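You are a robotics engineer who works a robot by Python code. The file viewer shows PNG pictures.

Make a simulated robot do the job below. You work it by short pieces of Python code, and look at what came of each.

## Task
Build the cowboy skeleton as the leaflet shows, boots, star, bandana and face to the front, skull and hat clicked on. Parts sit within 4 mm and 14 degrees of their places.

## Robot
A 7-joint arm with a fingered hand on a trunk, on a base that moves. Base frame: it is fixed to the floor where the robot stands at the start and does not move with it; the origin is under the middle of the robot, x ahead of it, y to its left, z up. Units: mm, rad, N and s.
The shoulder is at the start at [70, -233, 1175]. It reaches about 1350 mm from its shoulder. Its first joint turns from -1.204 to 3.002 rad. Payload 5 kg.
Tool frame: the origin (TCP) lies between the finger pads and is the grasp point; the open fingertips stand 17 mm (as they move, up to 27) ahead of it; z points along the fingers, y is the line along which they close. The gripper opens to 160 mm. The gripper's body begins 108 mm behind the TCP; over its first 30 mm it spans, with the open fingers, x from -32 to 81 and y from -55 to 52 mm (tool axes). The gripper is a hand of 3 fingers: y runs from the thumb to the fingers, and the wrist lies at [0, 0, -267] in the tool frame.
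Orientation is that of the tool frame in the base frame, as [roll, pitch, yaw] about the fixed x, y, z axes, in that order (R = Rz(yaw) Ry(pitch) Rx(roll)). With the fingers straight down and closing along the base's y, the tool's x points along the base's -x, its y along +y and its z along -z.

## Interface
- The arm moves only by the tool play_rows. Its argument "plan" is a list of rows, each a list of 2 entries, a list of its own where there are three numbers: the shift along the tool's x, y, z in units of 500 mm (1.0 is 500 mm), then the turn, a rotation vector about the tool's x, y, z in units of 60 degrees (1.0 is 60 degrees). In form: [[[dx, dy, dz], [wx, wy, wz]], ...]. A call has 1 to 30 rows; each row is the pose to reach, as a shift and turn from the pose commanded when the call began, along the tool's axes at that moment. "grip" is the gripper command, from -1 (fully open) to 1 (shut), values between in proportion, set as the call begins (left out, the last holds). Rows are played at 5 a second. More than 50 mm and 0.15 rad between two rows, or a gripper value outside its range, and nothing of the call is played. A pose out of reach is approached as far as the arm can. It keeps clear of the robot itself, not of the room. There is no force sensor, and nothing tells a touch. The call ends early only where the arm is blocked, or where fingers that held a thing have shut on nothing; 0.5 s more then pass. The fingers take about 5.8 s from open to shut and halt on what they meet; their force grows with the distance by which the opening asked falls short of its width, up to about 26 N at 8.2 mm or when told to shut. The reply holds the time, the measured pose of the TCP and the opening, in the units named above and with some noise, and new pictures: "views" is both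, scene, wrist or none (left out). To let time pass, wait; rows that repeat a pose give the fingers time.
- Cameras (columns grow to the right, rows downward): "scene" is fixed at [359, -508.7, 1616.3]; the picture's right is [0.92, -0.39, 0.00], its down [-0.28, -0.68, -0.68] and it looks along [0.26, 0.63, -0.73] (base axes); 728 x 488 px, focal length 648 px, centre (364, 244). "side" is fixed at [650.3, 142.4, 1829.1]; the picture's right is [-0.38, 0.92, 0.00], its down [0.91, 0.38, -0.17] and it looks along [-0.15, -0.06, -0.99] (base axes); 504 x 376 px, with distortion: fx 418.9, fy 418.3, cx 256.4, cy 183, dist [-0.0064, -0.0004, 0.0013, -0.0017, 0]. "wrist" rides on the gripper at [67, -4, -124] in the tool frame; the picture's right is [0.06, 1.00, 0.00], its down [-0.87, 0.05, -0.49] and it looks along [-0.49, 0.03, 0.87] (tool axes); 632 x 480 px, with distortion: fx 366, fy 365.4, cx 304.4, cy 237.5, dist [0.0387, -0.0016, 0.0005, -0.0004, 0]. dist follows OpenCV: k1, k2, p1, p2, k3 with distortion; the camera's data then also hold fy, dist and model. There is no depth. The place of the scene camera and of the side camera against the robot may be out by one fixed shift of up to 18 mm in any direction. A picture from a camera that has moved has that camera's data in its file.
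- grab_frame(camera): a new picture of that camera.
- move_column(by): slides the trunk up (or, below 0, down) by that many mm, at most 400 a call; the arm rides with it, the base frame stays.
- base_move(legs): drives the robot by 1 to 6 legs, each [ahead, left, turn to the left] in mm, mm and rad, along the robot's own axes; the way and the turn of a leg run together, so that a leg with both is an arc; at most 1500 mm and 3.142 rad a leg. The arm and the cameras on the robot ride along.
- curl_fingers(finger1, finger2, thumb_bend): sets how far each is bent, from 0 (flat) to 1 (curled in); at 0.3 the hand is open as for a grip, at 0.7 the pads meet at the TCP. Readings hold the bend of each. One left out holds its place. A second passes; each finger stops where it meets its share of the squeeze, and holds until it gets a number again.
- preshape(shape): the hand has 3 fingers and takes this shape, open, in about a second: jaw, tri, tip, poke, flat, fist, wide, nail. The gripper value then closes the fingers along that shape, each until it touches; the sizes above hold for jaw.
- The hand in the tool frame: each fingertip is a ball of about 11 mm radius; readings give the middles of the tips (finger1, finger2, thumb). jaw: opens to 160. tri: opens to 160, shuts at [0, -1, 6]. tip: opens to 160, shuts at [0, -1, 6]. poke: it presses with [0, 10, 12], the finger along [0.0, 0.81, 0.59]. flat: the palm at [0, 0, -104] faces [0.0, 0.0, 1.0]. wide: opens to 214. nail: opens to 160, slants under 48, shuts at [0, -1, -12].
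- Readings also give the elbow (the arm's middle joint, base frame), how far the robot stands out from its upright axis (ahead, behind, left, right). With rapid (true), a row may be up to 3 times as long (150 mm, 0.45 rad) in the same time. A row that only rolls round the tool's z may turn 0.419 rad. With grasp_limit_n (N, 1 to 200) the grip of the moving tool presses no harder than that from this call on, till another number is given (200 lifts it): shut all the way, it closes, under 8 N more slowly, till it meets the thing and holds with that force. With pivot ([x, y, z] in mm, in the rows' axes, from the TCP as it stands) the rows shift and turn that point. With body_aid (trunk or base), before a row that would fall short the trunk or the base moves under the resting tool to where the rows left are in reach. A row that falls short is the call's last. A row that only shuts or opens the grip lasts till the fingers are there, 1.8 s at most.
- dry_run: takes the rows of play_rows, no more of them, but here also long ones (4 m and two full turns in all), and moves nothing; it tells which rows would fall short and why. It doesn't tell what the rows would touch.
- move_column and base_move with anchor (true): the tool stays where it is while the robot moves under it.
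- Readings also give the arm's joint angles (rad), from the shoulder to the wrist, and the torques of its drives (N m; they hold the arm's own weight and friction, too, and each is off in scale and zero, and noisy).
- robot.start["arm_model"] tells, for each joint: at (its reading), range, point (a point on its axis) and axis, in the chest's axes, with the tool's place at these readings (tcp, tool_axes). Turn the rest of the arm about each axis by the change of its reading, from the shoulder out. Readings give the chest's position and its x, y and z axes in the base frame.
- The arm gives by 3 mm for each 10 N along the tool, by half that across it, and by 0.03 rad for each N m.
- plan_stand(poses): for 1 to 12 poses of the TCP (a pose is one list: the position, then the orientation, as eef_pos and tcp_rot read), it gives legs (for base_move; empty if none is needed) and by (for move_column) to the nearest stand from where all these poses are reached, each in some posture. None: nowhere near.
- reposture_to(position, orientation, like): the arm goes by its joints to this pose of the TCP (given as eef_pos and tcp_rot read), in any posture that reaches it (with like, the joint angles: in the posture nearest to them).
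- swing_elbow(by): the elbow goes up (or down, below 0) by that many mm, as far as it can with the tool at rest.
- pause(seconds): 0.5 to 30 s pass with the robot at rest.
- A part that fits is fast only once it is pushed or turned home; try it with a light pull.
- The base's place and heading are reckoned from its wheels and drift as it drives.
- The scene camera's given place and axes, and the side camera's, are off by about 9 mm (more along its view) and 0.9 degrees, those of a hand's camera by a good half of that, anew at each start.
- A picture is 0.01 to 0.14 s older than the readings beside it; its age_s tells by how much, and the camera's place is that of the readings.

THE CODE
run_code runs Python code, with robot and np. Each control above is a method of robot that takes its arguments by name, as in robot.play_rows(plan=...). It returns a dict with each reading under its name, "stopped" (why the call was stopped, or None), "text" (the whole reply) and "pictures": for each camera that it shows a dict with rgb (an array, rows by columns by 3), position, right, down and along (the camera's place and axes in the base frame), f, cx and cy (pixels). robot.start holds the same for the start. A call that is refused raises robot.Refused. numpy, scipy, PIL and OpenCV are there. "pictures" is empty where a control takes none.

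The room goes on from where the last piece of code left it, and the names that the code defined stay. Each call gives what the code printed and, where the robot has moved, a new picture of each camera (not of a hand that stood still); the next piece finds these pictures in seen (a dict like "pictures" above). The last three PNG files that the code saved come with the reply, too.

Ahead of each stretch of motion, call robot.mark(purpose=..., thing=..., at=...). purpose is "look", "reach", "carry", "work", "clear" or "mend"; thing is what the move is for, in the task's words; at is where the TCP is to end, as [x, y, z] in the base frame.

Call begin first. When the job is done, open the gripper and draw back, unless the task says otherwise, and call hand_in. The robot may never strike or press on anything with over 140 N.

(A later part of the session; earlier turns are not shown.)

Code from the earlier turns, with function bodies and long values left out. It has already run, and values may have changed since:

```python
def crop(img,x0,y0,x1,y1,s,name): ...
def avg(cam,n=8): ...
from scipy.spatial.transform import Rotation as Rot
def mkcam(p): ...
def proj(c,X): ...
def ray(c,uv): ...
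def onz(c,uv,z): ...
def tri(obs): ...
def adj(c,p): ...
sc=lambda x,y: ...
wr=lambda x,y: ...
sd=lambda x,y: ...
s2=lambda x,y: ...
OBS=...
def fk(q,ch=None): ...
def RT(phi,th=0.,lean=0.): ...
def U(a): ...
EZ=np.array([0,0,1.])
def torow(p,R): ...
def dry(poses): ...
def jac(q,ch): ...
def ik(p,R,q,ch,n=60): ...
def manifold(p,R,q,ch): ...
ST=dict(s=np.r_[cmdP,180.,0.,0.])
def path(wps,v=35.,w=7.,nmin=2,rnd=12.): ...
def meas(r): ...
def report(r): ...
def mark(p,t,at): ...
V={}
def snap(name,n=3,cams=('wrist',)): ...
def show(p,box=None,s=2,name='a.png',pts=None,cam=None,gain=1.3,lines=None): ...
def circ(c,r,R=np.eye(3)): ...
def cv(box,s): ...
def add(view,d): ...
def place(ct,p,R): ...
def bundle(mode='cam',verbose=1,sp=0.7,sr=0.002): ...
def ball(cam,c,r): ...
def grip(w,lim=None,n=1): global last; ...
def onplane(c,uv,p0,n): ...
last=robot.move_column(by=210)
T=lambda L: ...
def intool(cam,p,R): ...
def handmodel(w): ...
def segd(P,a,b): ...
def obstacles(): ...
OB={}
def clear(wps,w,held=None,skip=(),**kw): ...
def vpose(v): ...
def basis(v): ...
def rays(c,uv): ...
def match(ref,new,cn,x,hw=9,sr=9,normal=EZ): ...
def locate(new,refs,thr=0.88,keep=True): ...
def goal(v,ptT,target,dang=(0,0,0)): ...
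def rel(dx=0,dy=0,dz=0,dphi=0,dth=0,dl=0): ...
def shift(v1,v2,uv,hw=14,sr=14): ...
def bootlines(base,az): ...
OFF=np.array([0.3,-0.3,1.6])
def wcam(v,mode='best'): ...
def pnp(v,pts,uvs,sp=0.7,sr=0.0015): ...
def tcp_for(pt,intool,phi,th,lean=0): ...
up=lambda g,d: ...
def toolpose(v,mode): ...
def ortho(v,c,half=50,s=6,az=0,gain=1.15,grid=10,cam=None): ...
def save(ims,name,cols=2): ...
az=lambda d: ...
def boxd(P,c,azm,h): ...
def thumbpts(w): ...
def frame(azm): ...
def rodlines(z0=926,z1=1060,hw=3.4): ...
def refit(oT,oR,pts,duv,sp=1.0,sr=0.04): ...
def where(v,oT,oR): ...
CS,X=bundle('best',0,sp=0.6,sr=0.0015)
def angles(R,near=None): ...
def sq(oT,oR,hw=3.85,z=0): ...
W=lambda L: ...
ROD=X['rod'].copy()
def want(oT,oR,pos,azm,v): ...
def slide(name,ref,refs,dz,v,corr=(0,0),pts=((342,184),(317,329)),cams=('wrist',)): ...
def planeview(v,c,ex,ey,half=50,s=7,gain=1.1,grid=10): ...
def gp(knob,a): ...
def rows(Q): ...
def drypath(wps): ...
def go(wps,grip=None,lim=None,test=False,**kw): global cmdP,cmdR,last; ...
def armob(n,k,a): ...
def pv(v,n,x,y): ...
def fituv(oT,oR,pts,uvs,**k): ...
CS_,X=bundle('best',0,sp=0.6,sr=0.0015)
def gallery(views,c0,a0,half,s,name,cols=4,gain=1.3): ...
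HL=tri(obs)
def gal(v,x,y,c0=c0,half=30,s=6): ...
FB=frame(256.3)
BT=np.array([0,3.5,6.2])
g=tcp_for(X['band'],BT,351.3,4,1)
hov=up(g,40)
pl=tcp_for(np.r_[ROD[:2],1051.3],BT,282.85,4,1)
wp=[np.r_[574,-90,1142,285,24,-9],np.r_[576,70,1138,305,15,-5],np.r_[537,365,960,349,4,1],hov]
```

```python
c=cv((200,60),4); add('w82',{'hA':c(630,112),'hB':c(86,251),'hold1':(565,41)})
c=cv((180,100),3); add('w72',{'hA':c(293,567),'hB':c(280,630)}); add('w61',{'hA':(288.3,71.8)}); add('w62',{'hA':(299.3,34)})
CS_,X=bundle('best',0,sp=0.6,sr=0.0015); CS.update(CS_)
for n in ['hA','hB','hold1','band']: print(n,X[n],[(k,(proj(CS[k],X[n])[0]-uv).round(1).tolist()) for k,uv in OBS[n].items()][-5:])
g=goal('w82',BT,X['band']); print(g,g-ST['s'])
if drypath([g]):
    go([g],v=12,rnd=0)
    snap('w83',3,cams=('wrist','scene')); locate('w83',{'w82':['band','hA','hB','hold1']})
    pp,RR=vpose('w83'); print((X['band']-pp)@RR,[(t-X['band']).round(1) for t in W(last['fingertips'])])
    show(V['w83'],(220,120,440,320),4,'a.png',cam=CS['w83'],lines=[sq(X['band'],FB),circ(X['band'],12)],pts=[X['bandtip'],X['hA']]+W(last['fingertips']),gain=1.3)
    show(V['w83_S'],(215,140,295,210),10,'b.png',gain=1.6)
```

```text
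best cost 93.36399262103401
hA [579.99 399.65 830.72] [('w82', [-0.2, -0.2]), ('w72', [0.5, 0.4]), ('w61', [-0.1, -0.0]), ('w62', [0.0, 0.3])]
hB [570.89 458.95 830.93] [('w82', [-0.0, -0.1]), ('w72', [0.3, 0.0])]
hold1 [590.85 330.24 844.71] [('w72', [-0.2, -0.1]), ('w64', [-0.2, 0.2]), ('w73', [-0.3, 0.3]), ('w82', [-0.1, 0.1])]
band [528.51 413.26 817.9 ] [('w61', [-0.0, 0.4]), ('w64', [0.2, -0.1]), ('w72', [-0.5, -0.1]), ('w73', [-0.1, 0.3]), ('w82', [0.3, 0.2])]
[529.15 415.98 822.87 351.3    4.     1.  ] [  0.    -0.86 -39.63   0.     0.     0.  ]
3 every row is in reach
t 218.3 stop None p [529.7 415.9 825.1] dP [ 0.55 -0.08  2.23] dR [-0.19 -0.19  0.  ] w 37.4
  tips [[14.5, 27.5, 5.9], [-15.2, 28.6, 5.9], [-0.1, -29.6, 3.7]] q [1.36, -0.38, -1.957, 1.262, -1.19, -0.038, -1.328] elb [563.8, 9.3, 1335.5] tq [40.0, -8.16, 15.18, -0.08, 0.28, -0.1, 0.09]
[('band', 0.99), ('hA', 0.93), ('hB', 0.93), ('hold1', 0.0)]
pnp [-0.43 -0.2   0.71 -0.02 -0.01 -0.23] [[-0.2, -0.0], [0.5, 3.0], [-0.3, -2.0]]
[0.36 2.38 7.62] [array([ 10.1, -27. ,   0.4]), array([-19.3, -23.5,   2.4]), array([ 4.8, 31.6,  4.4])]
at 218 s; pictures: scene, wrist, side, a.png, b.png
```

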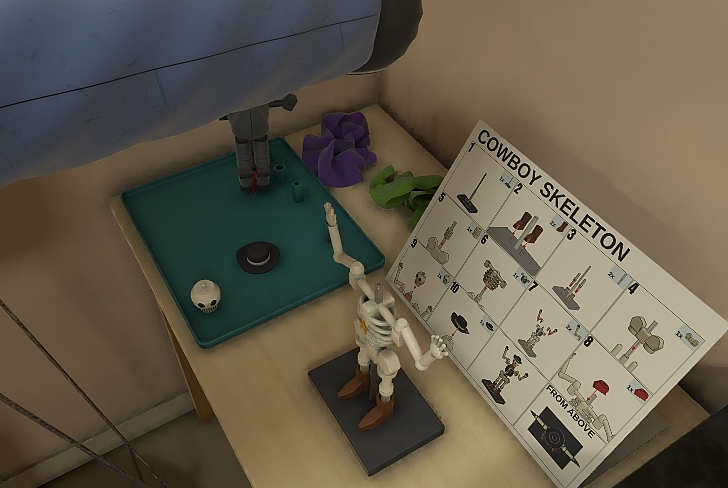

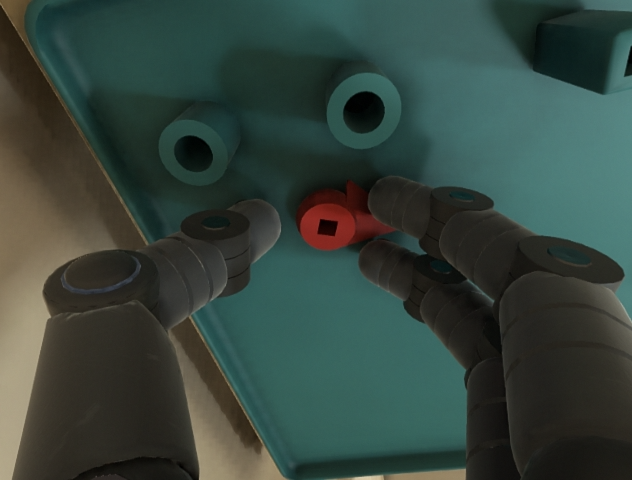

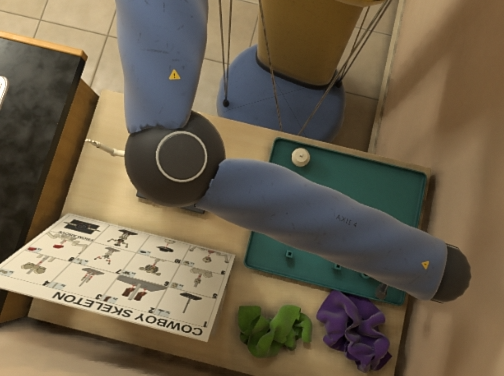

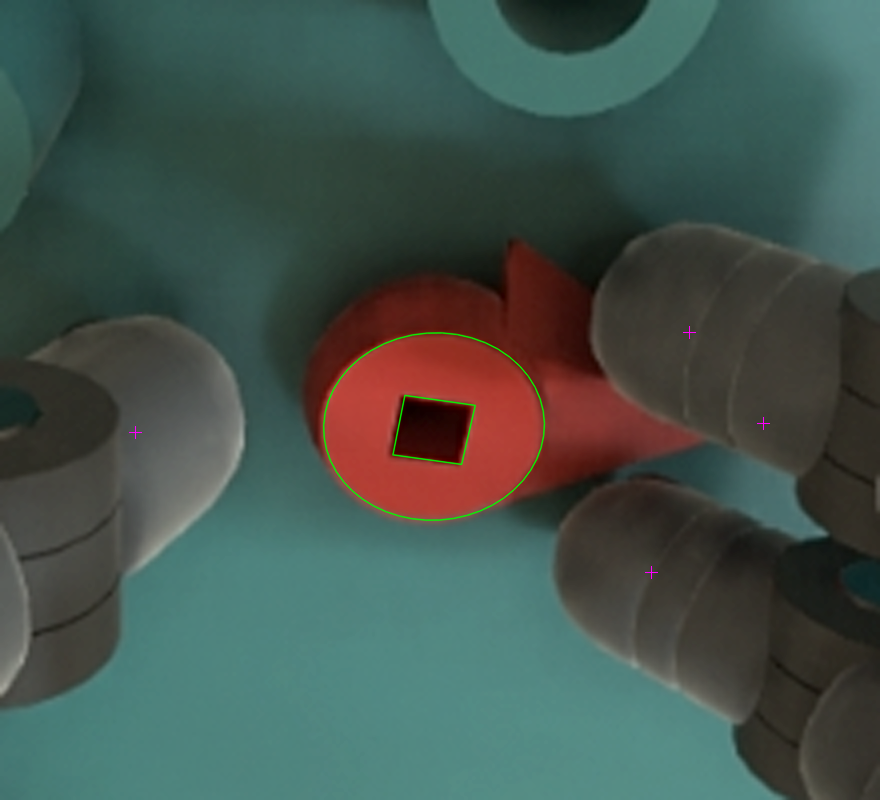

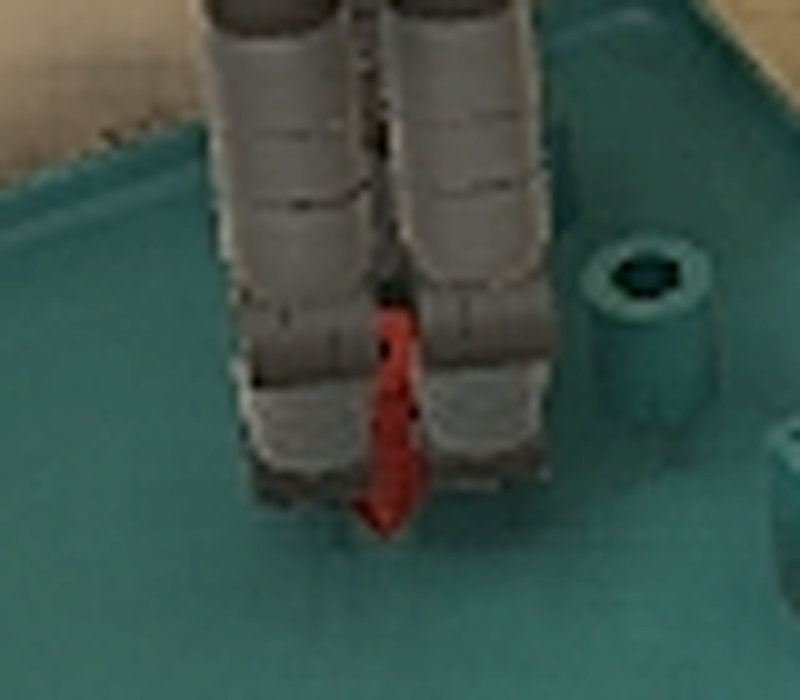

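```python
for n in ['hA','hB']:
    uv,s=match('w82','w83',wcam('w83'),X[n],hw=30,sr=6); print(n,uv,s); OBS[n]['w83']=tuple(uv)
CS_,X=bundle('best',0,sp=0.6,sr=0.0015); CS.update(CS_)
pp,RR=vpose('w83'); e=(X['band']-pp)@RR; print(e)
g=goal('w83',np.array([0,3.3,5.9]),X['band']); print(g-ST['s'])
if abs(g[2]-ST['s'][2])>0.7 and drypath([g]): go([g],v=3,rnd=0)
snap('w84',2); locate('w84',{'w83':['band']},keep=False)
pp,RR=vpose('w84'); oT=(X['band']-pp)@RR; oR=RR.T@FB; print(oT)
grip(0,6,n=2)
snap('w85',3); print([shift('w84','w85',q,hw=h) for q,h in [((327,229),12),((363,112),25)]])
show(V['w85'],(250,150,420,310),6,'a.png',cam=CS['T'],lines=[sq(oT,oR),circ(oT,12,oR)],pts=last['fingertips'],gain=1.3)
```

```text
hA [363.66 112.27] 0.9823222
hB [193.19 153.53] 0.9831993
best cost 94.47618106494349
[0.26 2.53 7.44]
[ 0.27  0.76 -1.54  0.    0.    0.  ]
2 every row is in reach
t 219.0 stop None p [529.  415.8 825.1] dP [-0.42 -0.94  3.77] dR [-0.36 -0.17  0.01] w 37.0
  tips [[14.5, 27.5, 5.9], [-15.2, 28.6, 5.9], [-0.1, -29.6, 3.7]] q [1.36, -0.384, -1.958, 1.257, -1.192, -0.038, -1.328] elb [563.3, 8.2, 1335.7] tq [38.07, -8.44, 15.51, 0.68, 0.51, -0.3, 0.08]
[('band', 0.99)]
pnp [-1.   -0.48  0.54 -0.    0.   -0.  ] [[0.1, 0.1]]
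[0.7  2.6  6.77]
t 221.4 stop None p [529.3 415.7 825. ] dP [-0.12 -1.04  3.67] dR [-0.36 -0.11  0.01] w 23.9
  tips [[14.8, 26.3, 6.8], [-15.6, 13.9, 6.7], [0.1, -27.4, 5.1]] q [1.36, -0.382, -1.958, 1.257, -1.192, -0.037, -1.33] elb [563.4, 7.1, 1335.7] tq [38.2, -8.35, 15.37, 0.79, 0.49, -0.22, 0.08]
  bend [0.62, 0.68, 0.63]
[(array([-14.  ,  -4.25]), 0.62), (array([-0.25,  1.25]), 1.0)]
at 221 s; pictures: scene, wrist, side, a.png
```

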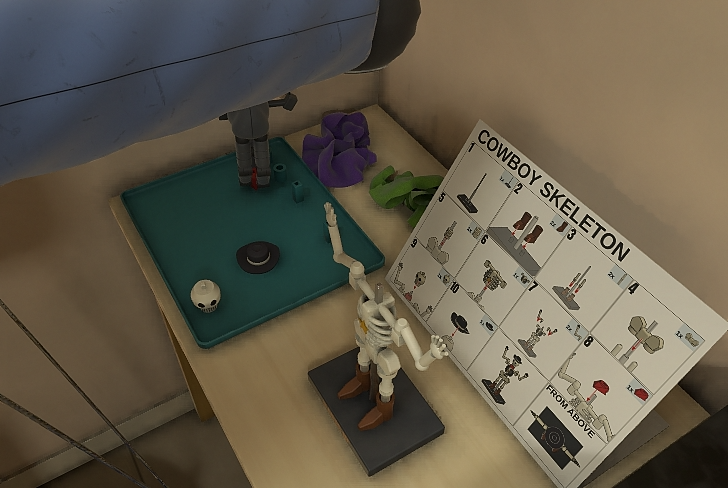

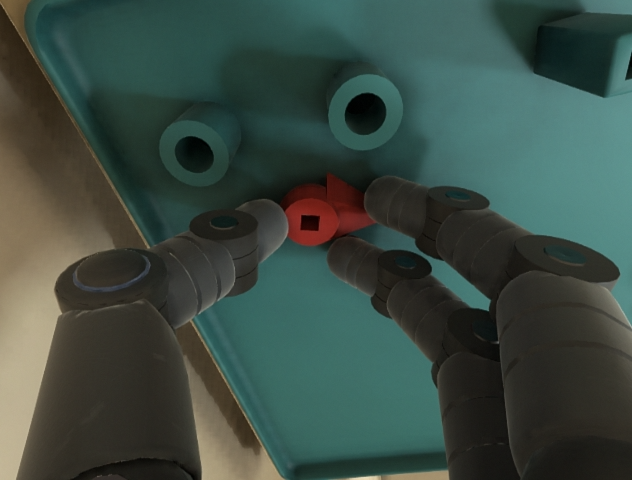

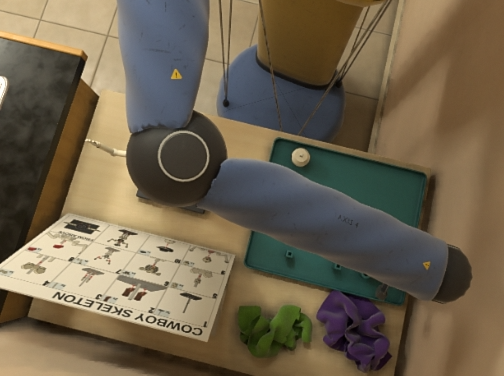

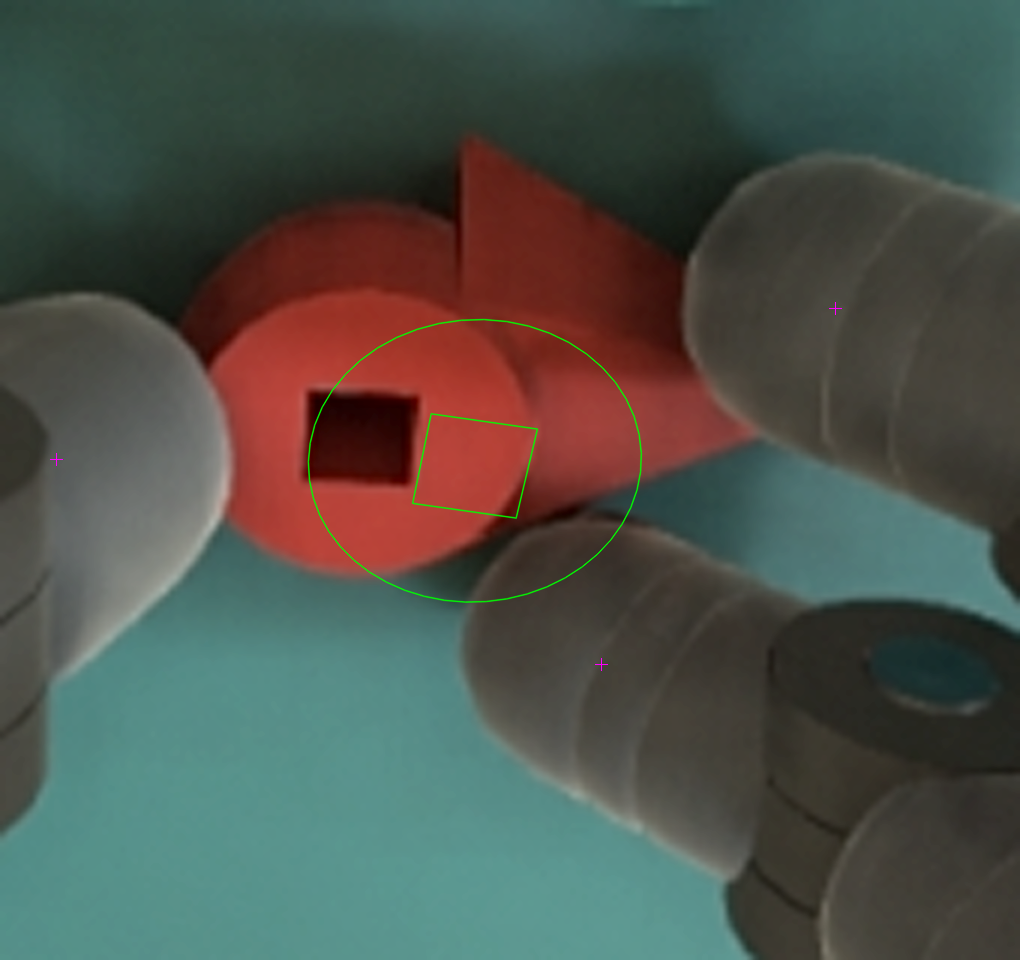

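```python
go([rel(0,0,2.0)],v=2,rnd=0,grip=0,nmin=3)
snap('w86',3); print([shift('w85','w86',q,hw=h) for q,h in [((310,223),12),((363,112),25)]])
show(V['w86'],(250,150,420,310),6,'a.png',cam=CS['T'],pts=last['fingertips'],gain=1.3)
```

```text
t 222.3 stop None p [529.5 415.8 825.5] dP [ 0.08 -0.94  2.17] dR [-0.3  -0.12  0.07] w 23.5
  tips [[14.8, 26.3, 6.8], [-15.3, 12.6, 7.0], [-0.2, -26.5, 4.6]] q [1.36, -0.382, -1.957, 1.258, -1.192, -0.037, -1.33] elb [564.7, 9.1, 1338.0] tq [38.9, -8.01, 16.37, 1.01, 0.21, -0.33, 0.08]
[(array([1.  , 0.25]), 0.99), (array([0.75, 0.75]), 1.0)]
at 222 s; pictures: scene, wrist, side, a.png
```

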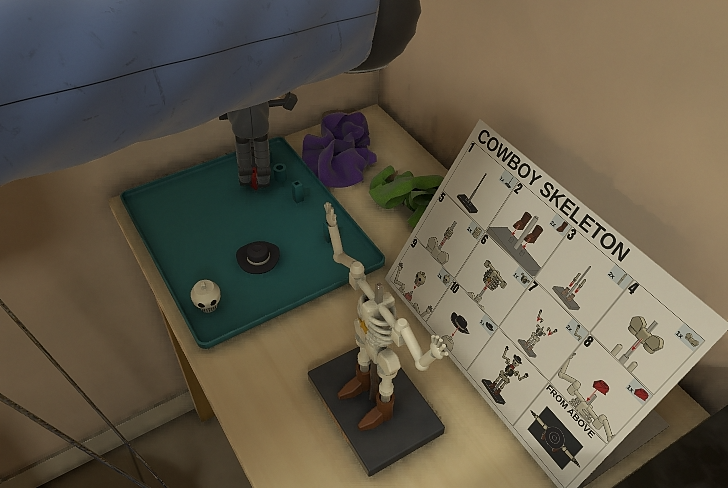

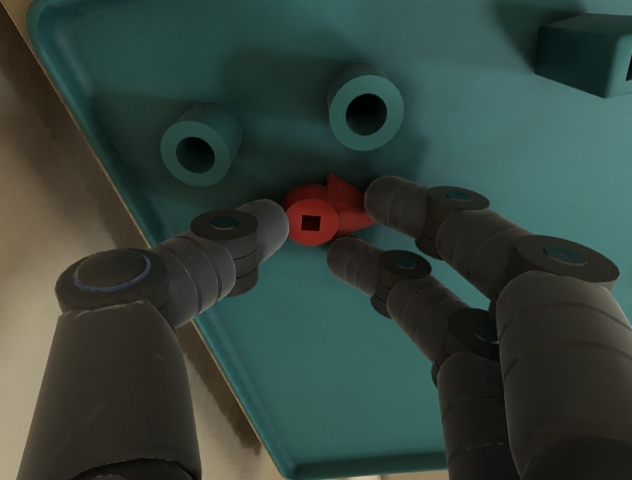

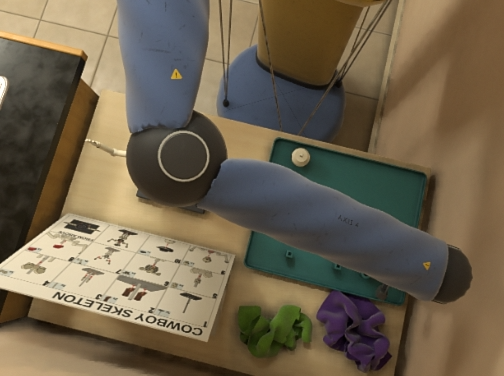

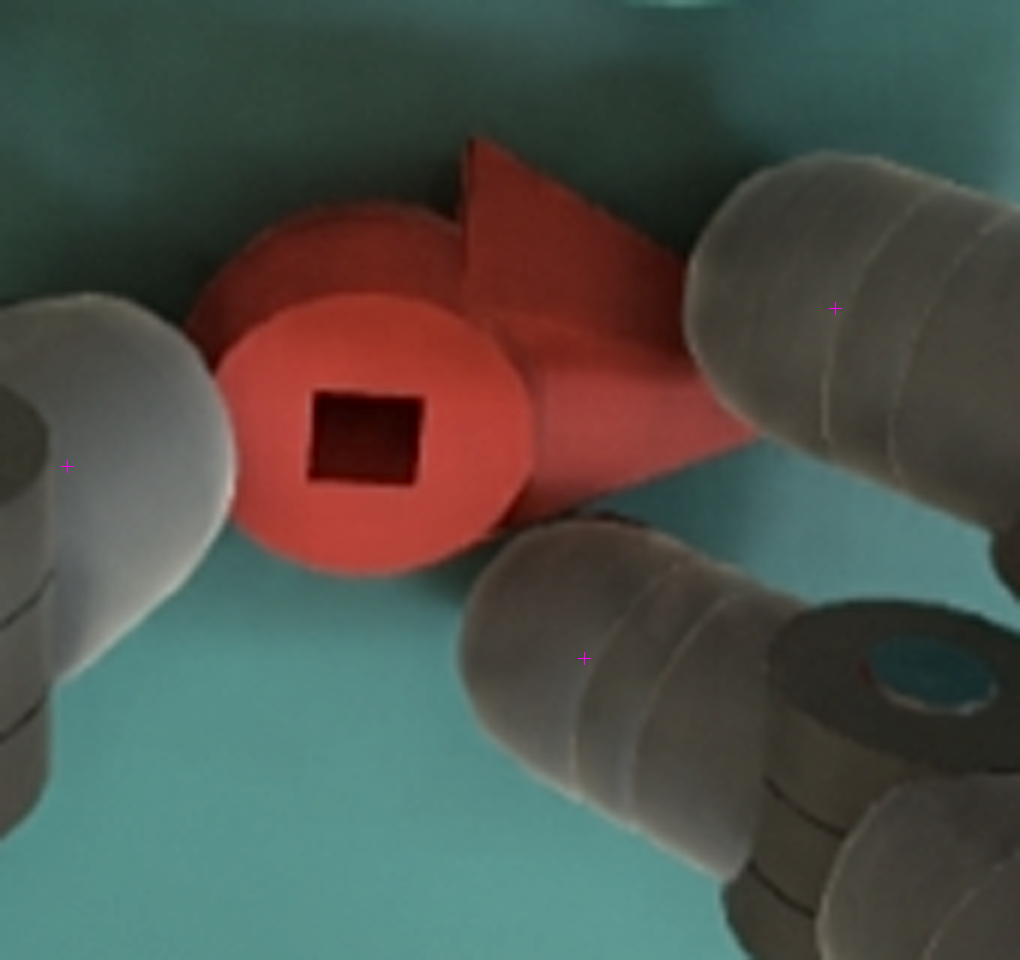

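```python
snap('w86',6,cams=('wrist','scene','side'))
ims=[]
for v in ['w65','w71']:
    if v not in CS: CS[v]=wcam(v)
    pp,RR=vpose(v); CS[v+'_S']=CS['S']; t=np.array(V[v]['r']['fingertips']); print(t)
    ims.append(planeview(v+'_S',pp+RR@(t[0]+[8,0,0]),RR[:,1],-RR[:,2],half=30,s=10,gain=1.7,grid=5))
    ims.append(planeview(v+'_S',pp+RR@(t[2]+[8,0,0]),RR[:,1],-RR[:,2],half=30,s=10,gain=1.7,grid=5))
save(ims,'a.png')
show(V['w86_S'],(228,165,278,205),20,'b.png',gain=2.0)
show(V['w65_S'],(310,210,380,275),14,'c.png',gain=1.9)
```

```text
[[ 14.3  14.    5.1]
 [-15.2  13.7   5.4]
 [ -0.6 -15.8   4.1]]
[[ 14.8  31.9   5.9]
 [-15.   33.4   6.2]
 [  0.2 -34.5   4.7]]
at 222 s; pictures: a.png, b.png, c.png
```

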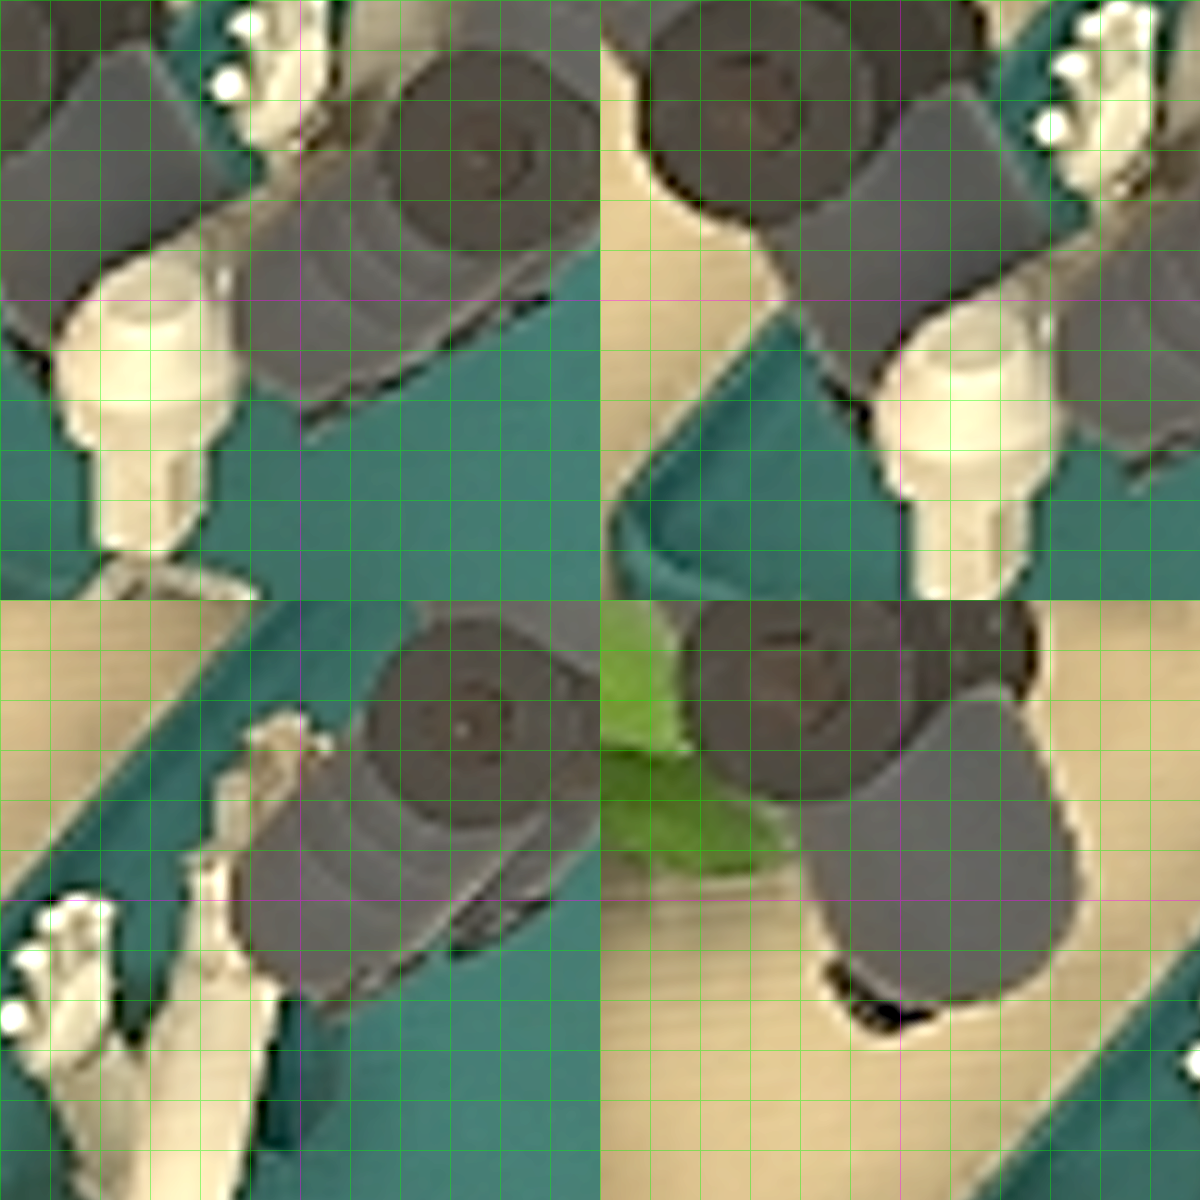

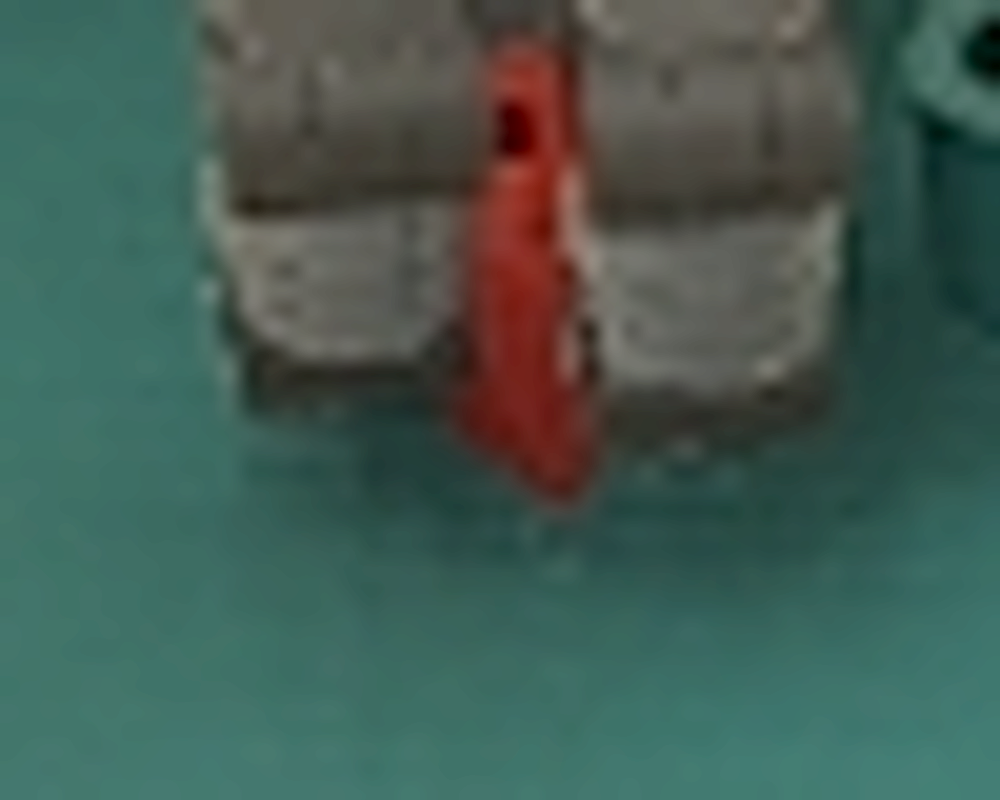

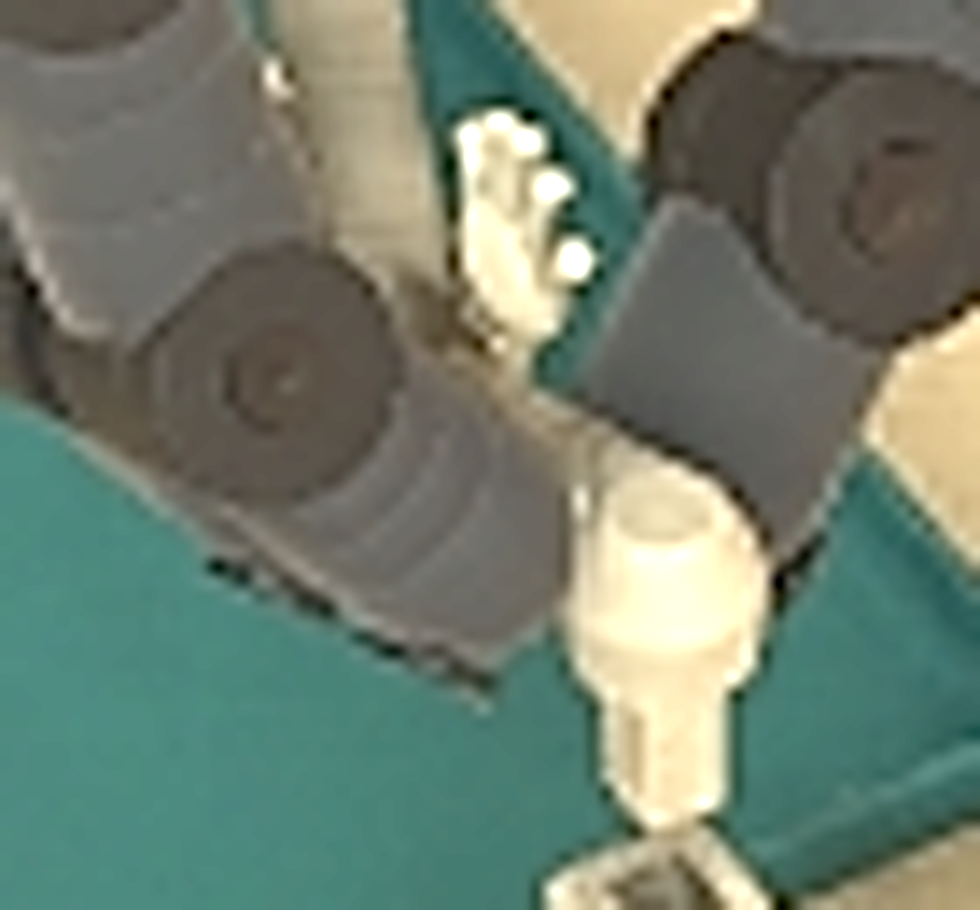

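```python
d=U(255)*25; t=rel(d[0],d[1],1.0)
mark('mend','bandana',t)
ctr=t[:3]+RT(*t[3:])@np.array([3.3,-5,7])+OFF; ctr[2]=817.9; print(ctr)
g=tcp_for(ctr,[0,3.5,7],219,0,-2); hov=up(g,38)
pl=tcp_for(np.r_[ROD[:2],1051.3],[0,3.5,7],144.85,0,-2)
ok=drypath([t,up(t,34),hov,g,hov,np.r_[500,100,1130,170,0,-2],up(pl,70),pl])
if ok:
    go([rel(d[0]*.1,d[1]*.1,1.0),t],v=7,rnd=0)
    grip(44,n=2)
    snap('w87',3); locate('w87',{},keep=False)
    show(V['w87'],(230,150,440,310),5,'a.png',cam=CS['T'],pts=last['fingertips'],gain=1.3)
```

```text
[526.8  396.93 817.9 ]
30 every row is in reach
t 223.7 stop None p [522.7 392.  827.1] dP [-0.25 -0.59  2.77] dR [-0.01 -0.1   0.16] w 23.5
  tips [[14.8, 26.3, 6.8], [-15.3, 12.6, 7.0], [0.1, -27.3, 5.1]] q [1.365, -0.335, -1.953, 1.342, -1.189, -0.063, -1.3] elb [573.2, -19.1, 1335.1] tq [40.49, -8.24, 17.31, 1.07, 0.2, 0.06, 0.12]
t 225.1 stop None p [523.  391.8 827.4] dP [ 0.05 -0.79  3.07] dR [-0.12 -0.09  0.06] w 43.5
  tips [[14.4, 33.3, 7.1], [-15.0, 32.7, 7.1], [-0.1, -35.1, 5.3]] q [1.365, -0.335, -1.953, 1.34, -1.189, -0.063, -1.3] elb [573.3, -15.8, 1339.5] tq [40.45, -8.27, 16.53, 1.65, 0.46, -0.01, 0.11]
  bend [0.59, 0.59, 0.59]
[]
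at 225 s; pictures: scene, wrist, side, a.png
```

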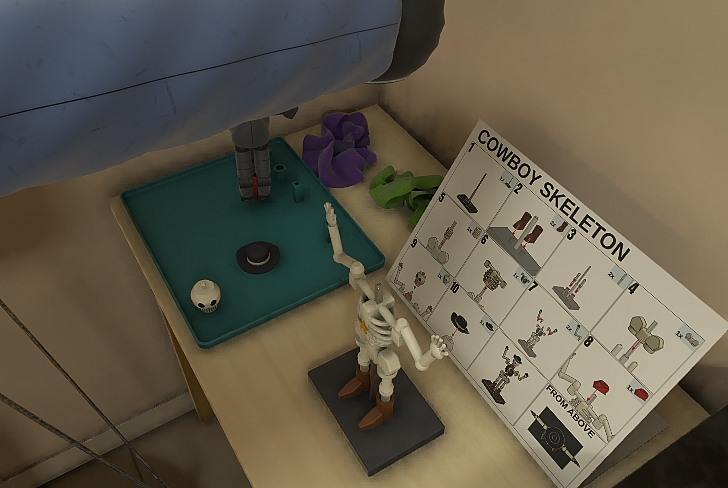

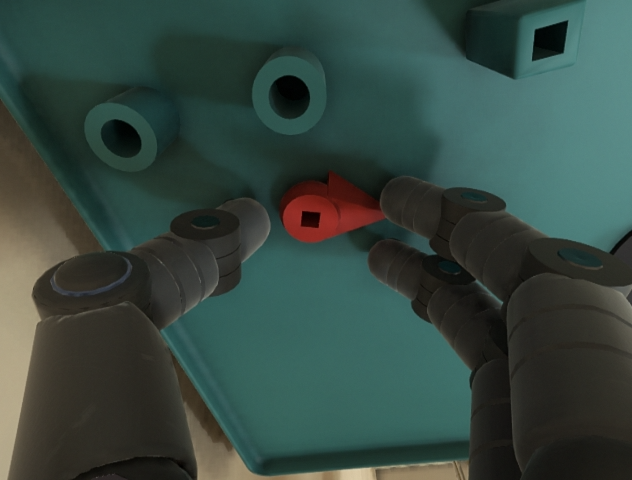

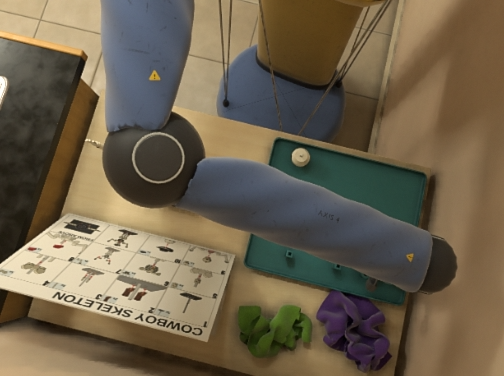

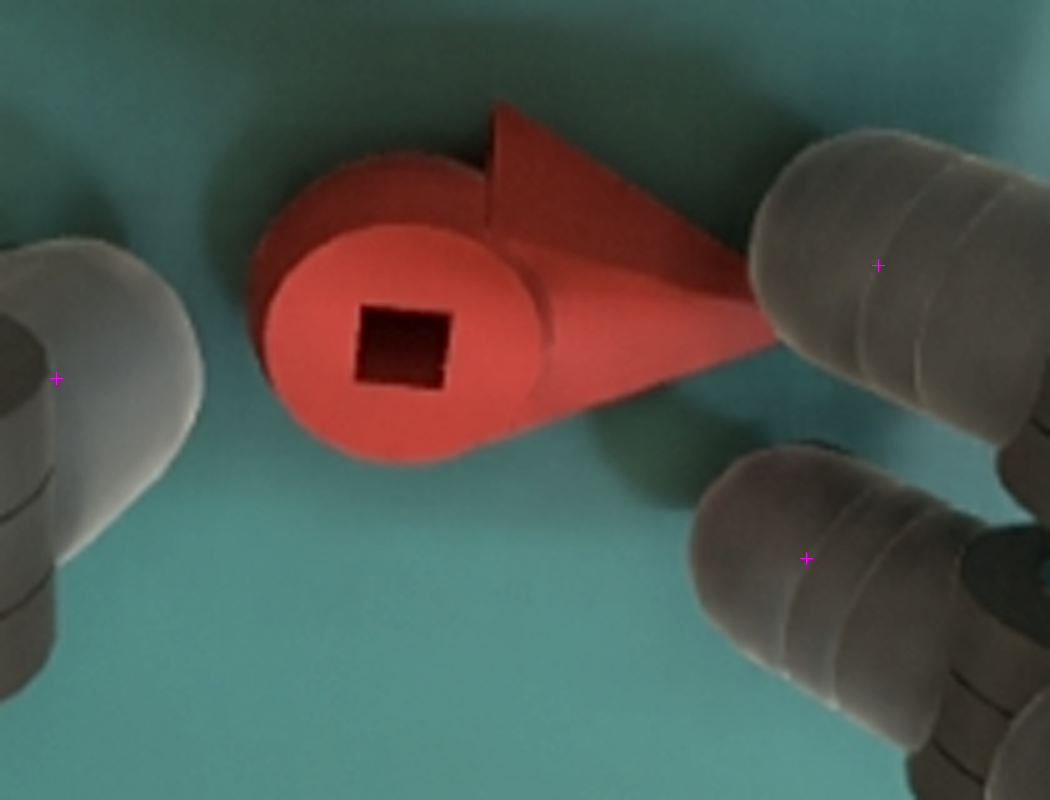

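```python
c=cv((230,150),5)
def holders(new,ref):
    cn=wcam(new); P=[];UV=[]
    for n in ['hA','hB']:
        uv,s=match(ref,new,cn,X[n],hw=26,sr=6); print(n,s)
        if s>.9: OBS[n][new]=tuple(uv);P.append(X[n]);UV.append(uv)
    if P:pnp(new,P,UV)
    else: CS[new]=cn
holders('w87','w83')
B2=onz(CS['w87'],c(404,347),817.9); cs=[onz(CS['w87'],c(*q),817.9) for q in [(363,305),(452,312),(444,389),(354,381)]]
tz=az(cs[1]-cs[0]+cs[2]-cs[3])%360; print(B2,tz,az(onz(CS['w87'],c(499,99),805.5)-B2)%360-71)
add('w87',{'band2':c(404,347)})
BT=np.array([0,3.5,7.0])
g=tcp_for(B2,BT,tz-43,0,-2); hov=up(g,36)
OB['hold']=(X['hA']-EZ*3,X['hA']-EZ*25,13); OB['holdb']=(X['hB']-EZ*3,X['hB']-EZ*25,13); OB['hold1']=(X['hold1']-EZ*3,X['hold1']-EZ*35,11)
wp=[rel(0,0,22),np.r_[hov[:2],868,290,0,-1],hov]; clear(wp+[g],44,v=14,w=8,rnd=5)
if drypath(wp+[g]):
    mark('reach','bandana',g); go(wp,grip=38,v=14,w=8,rnd=5)
    snap('w88',3,cams=('wrist','scene')); holders('w88','w83')
    show(V['w88'],(200,80,440,300),4,'a.png',cam=CS['w88'],lines=[sq(B2,frame(tz)),circ(B2,12)],pts=[B2+frame(tz)@[39.4,0,-12],X['hA'],X['hB']],gain=1.2)
```

```text
hA 0.97807086
hB 0.98910403
pnp [-0.48 -0.43 -0.36  0.    0.    0.04] [[-0.1, -0.2], [0.2, 0.3]]
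[526.25 396.98 817.9 ] 260.41884316588516 260.09720765190195
Traceback (most recent call last):
  File "code112", line 16, in <module>
    wp=[rel(0,0,22),np.r_[hov[:2],868,290,0,-1],hov]; clear(wp+[g],44,v=14,w=8,rnd=5)
                                                      ~~~~~^^^^^^^^^^^^^^^^^^^^^^^^^^
TypeError: clear() got multiple values for argument 'w'
at 225 s; pictures: none, as the robot has not moved
```

```python
wp=[rel(0,0,26),np.r_[hov[:2],864,300,0,-1],hov]; clear(wp+[g],44,v=14,rnd=5)
if drypath(wp+[g]):
    mark('reach','bandana',g); go(wp,grip=40,v=14,w=8,rnd=5)
    snap('w88',3,cams=('wrist','scene')); holders('w88','w83')
    show(V['w88'],(200,80,440,300),4,'a.png',cam=CS['w88'],lines=[sq(B2,frame(tz)),circ(B2,12)],pts=[B2+frame(tz)@[39.4,0,-12],X['hA'],X['hB']],gain=1.2)
```

```text
{'hold': (np.float64(9.2), 0.53, [0.0, -34.0, 5.0]), 'holdb': (np.float64(21.6), 0.0, [0.0, -45.0, -21.0]), 'hold1': (np.float64(12.8), 0.99, [0.0, -62.0, -52.0])}
21 every row is in reach
t 229.8 stop None p [527.9 394.3 860.7] dP [-0.32 -0.01  1.53] dR [-0.01 -0.01 -0.09] w 40.0
  tips [[15.0, 30.0, 5.9], [-14.6, 29.6, 5.5], [-0.4, -31.6, 4.8]] q [1.323, -0.309, -1.822, 1.37, -1.323, -0.183, 1.03] elb [578.2, -27.9, 1321.8] tq [40.28, -9.61, 18.09, 2.85, 0.25, 0.09, 0.28]
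hA 0.5283283
hB 0.8435786
at 230 s; pictures: scene, wrist, side, a.png
```

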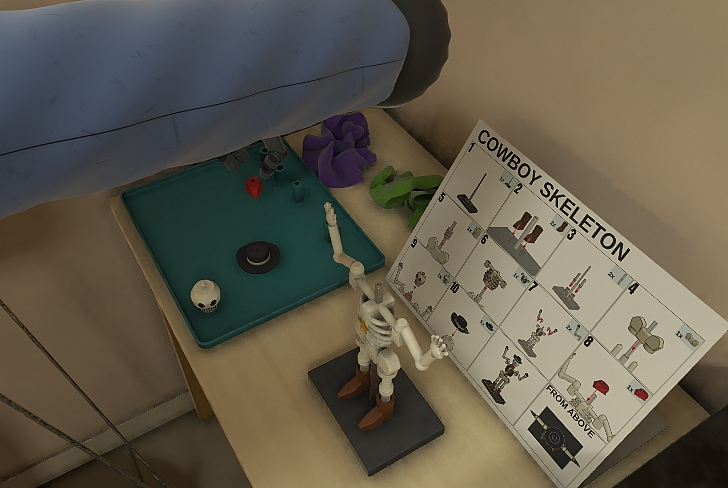

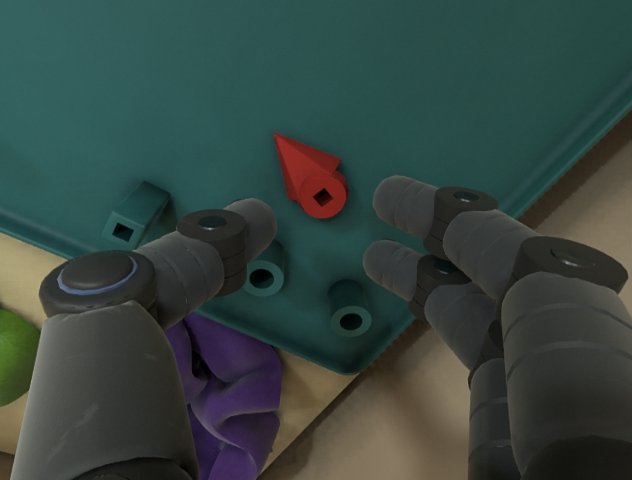

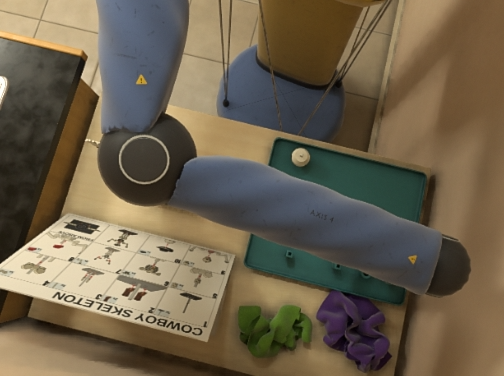

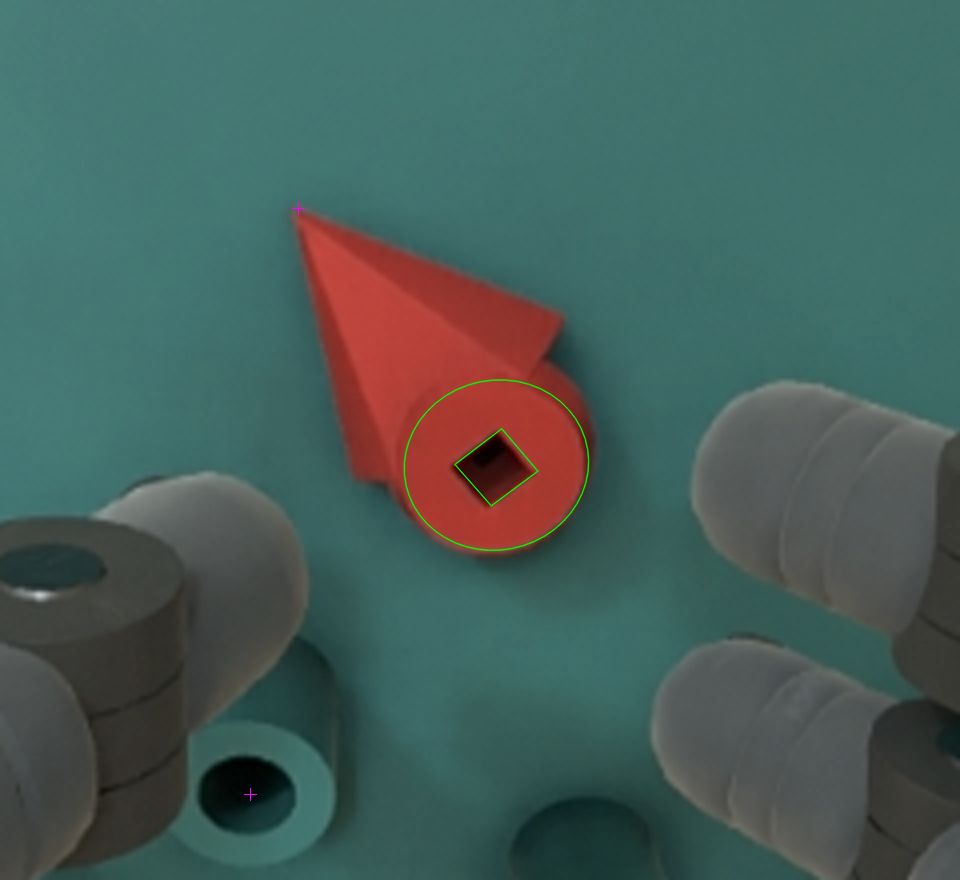

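```python
c=cv((200,80),4); add('w88',{'band2':c(493,469),'tip2':c(296,210),'hA':c(247,795),'hB':(350.6,321.3),'hold1':(123.2,232.3)})
CS_,X=bundle('best',0,sp=0.6,sr=0.0015); CS.update(CS_)
for n in ['hA','hB','hold1','band2']: print(n,X[n],[(k,(proj(CS[k],X[n])[0]-uv).round(1).tolist()) for k,uv in OBS[n].items()][-3:])
B2=onz(CS['w88'],c(493,469),(X['band2'][2]+X['band'][2])/2); X['band2']=B2; X['tip2']=onz(CS['w88'],c(296,210),B2[2]-12); tz=az(X['tip2']-B2)%360; print(B2,tz)
g=goal('w88',np.array([0,3.3,6.4]),B2); print(g,g-ST['s'])
if drypath([g]):
    go([g],v=12,rnd=0)
    snap('w89',3,cams=('wrist','scene')); locate('w89',{'w88':['band2','tip2','hB']})
    pp,RR=vpose('w89'); print((B2-pp)@RR,[((t-B2)@frame(tz)).round(1) for t in W(last['fingertips'])])
    show(V['w89'],(220,120,440,320),4,'a.png',cam=CS['w89'],lines=[sq(B2,frame(tz)),circ(B2,12)],pts=[X['tip2'],X['hA']]+W(last['fingertips']),gain=1.3)
```

```text
best cost 96.19348779099055
hA [580.06 399.63 830.81] [('w83', [-0.0, 0.1]), ('w87', [-0.1, -0.1]), ('w88', [-0.0, -0.2])]
hB [570.91 458.9  830.94] [('w83', [-0.1, -0.4]), ('w87', [0.2, 0.1]), ('w88', [0.3, 0.3])]
hold1 [590.9  330.28 844.68] [('w73', [-0.3, 0.4]), ('w82', [-0.1, 0.0]), ('w88', [-0.0, -0.1])]
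band2 [526.32 397.05 817.96] [('w87', [-0.1, 0.0]), ('w88', [-0.1, -0.0])]
[526.34 397.14 817.86] 260.24079107123447
[529.   394.32 822.55 217.42   0.    -2.  ] [  0.78   0.   -36.62   0.     0.     0.  ]
3 every row is in reach
t 231.3 stop None p [529.6 394.1 825.6] dP [ 0.6  -0.22  3.05] dR [-0.06 -0.05  0.03] w 40.1
  tips [[15.0, 30.0, 5.9], [-14.6, 29.6, 5.5], [-0.4, -31.6, 4.8]] q [1.293, -0.318, -1.868, 1.328, -1.278, -0.192, 0.998] elb [571.2, -26.9, 1304.0] tq [39.62, -11.13, 16.44, 2.62, 0.08, 0.11, 0.23]
[('band2', 0.99), ('tip2', 0.99), ('hB', 0.96)]
pnp [-0.65  0.23  0.28  0.   -0.01  0.03] [[-0.1, 0.1], [-0.0, -0.1], [0.3, 0.0]]
[0.23 3.49 7.18] [array([ -7.1, -29.4,   2.2]), array([-28.6,  -9. ,   2.6]), array([23.4, 26.2,  1.2])]
at 231 s; pictures: scene, wrist, side, a.png
```

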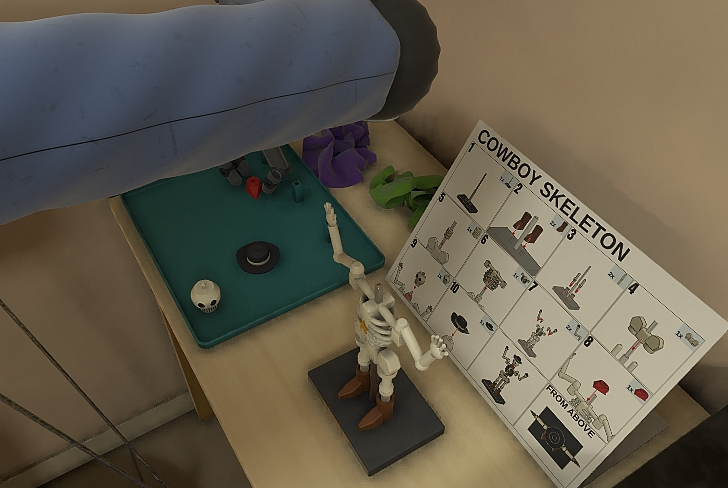

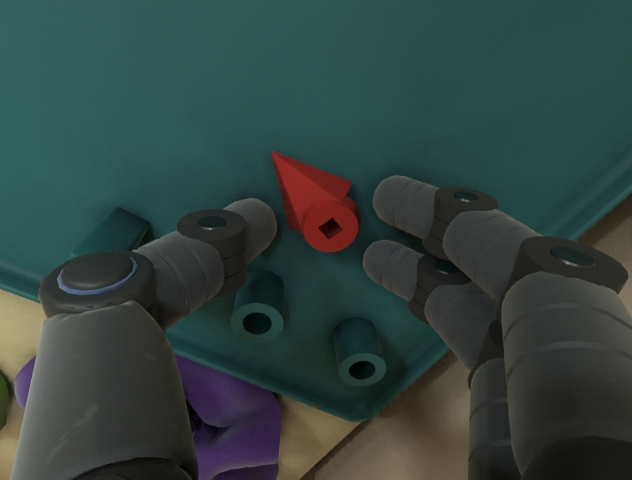

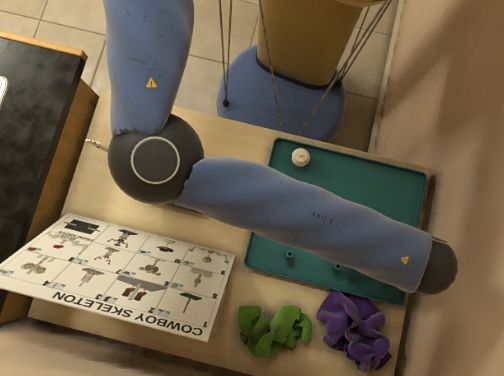

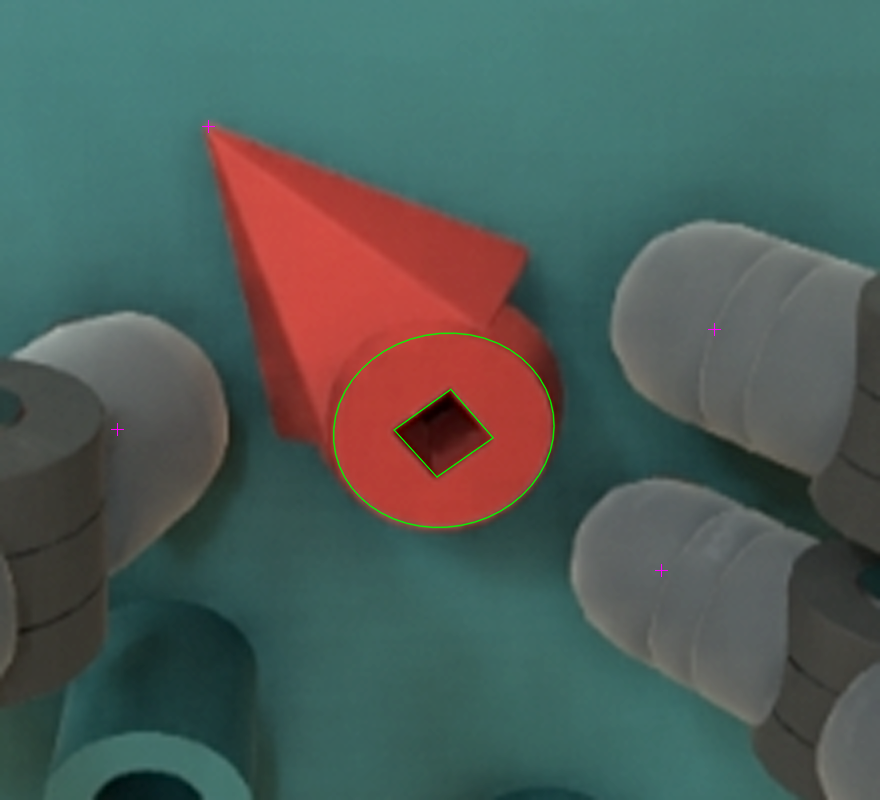

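```python
oT=(B2-pp)@RR; oR=RR.T@frame(tz)
grip(0,5,n=2)
snap('w90',3,cams=('wrist','scene')); print([shift('w89','w90',q,hw=h) for q,h in [((331,228),13),((274,153),8),((362,371),20)]])
show(V['w90'],(250,140,420,310),6,'a.png',cam=CS['T'],lines=[sq(oT,oR),circ(oT,12,oR)],pts=last['fingertips']+[oT+oR@[39.4,0,-12]],gain=1.3)
```

```text
t 233.1 stop None p [529.8 394.3 825.8] dP [ 0.8  -0.02  3.25] dR [-0.06 -0.05  0.03] w 17.8
  tips [[14.3, 17.7, 6.9], [-15.4, 18.6, 5.9], [-0.4, -21.9, 5.1]] q [1.293, -0.318, -1.868, 1.326, -1.278, -0.192, 0.998] elb [571.2, -26.9, 1304.0] tq [39.15, -10.73, 16.41, 2.94, 0.33, 0.02, 0.19]
  bend [0.66, 0.66, 0.65]
[(array([2.  , 0.25]), 0.99), (array([1.25, 1.25]), 1.0), (array([ 0.75, -0.25]), 0.99)]
at 233 s; pictures: scene, wrist, side, a.png
```

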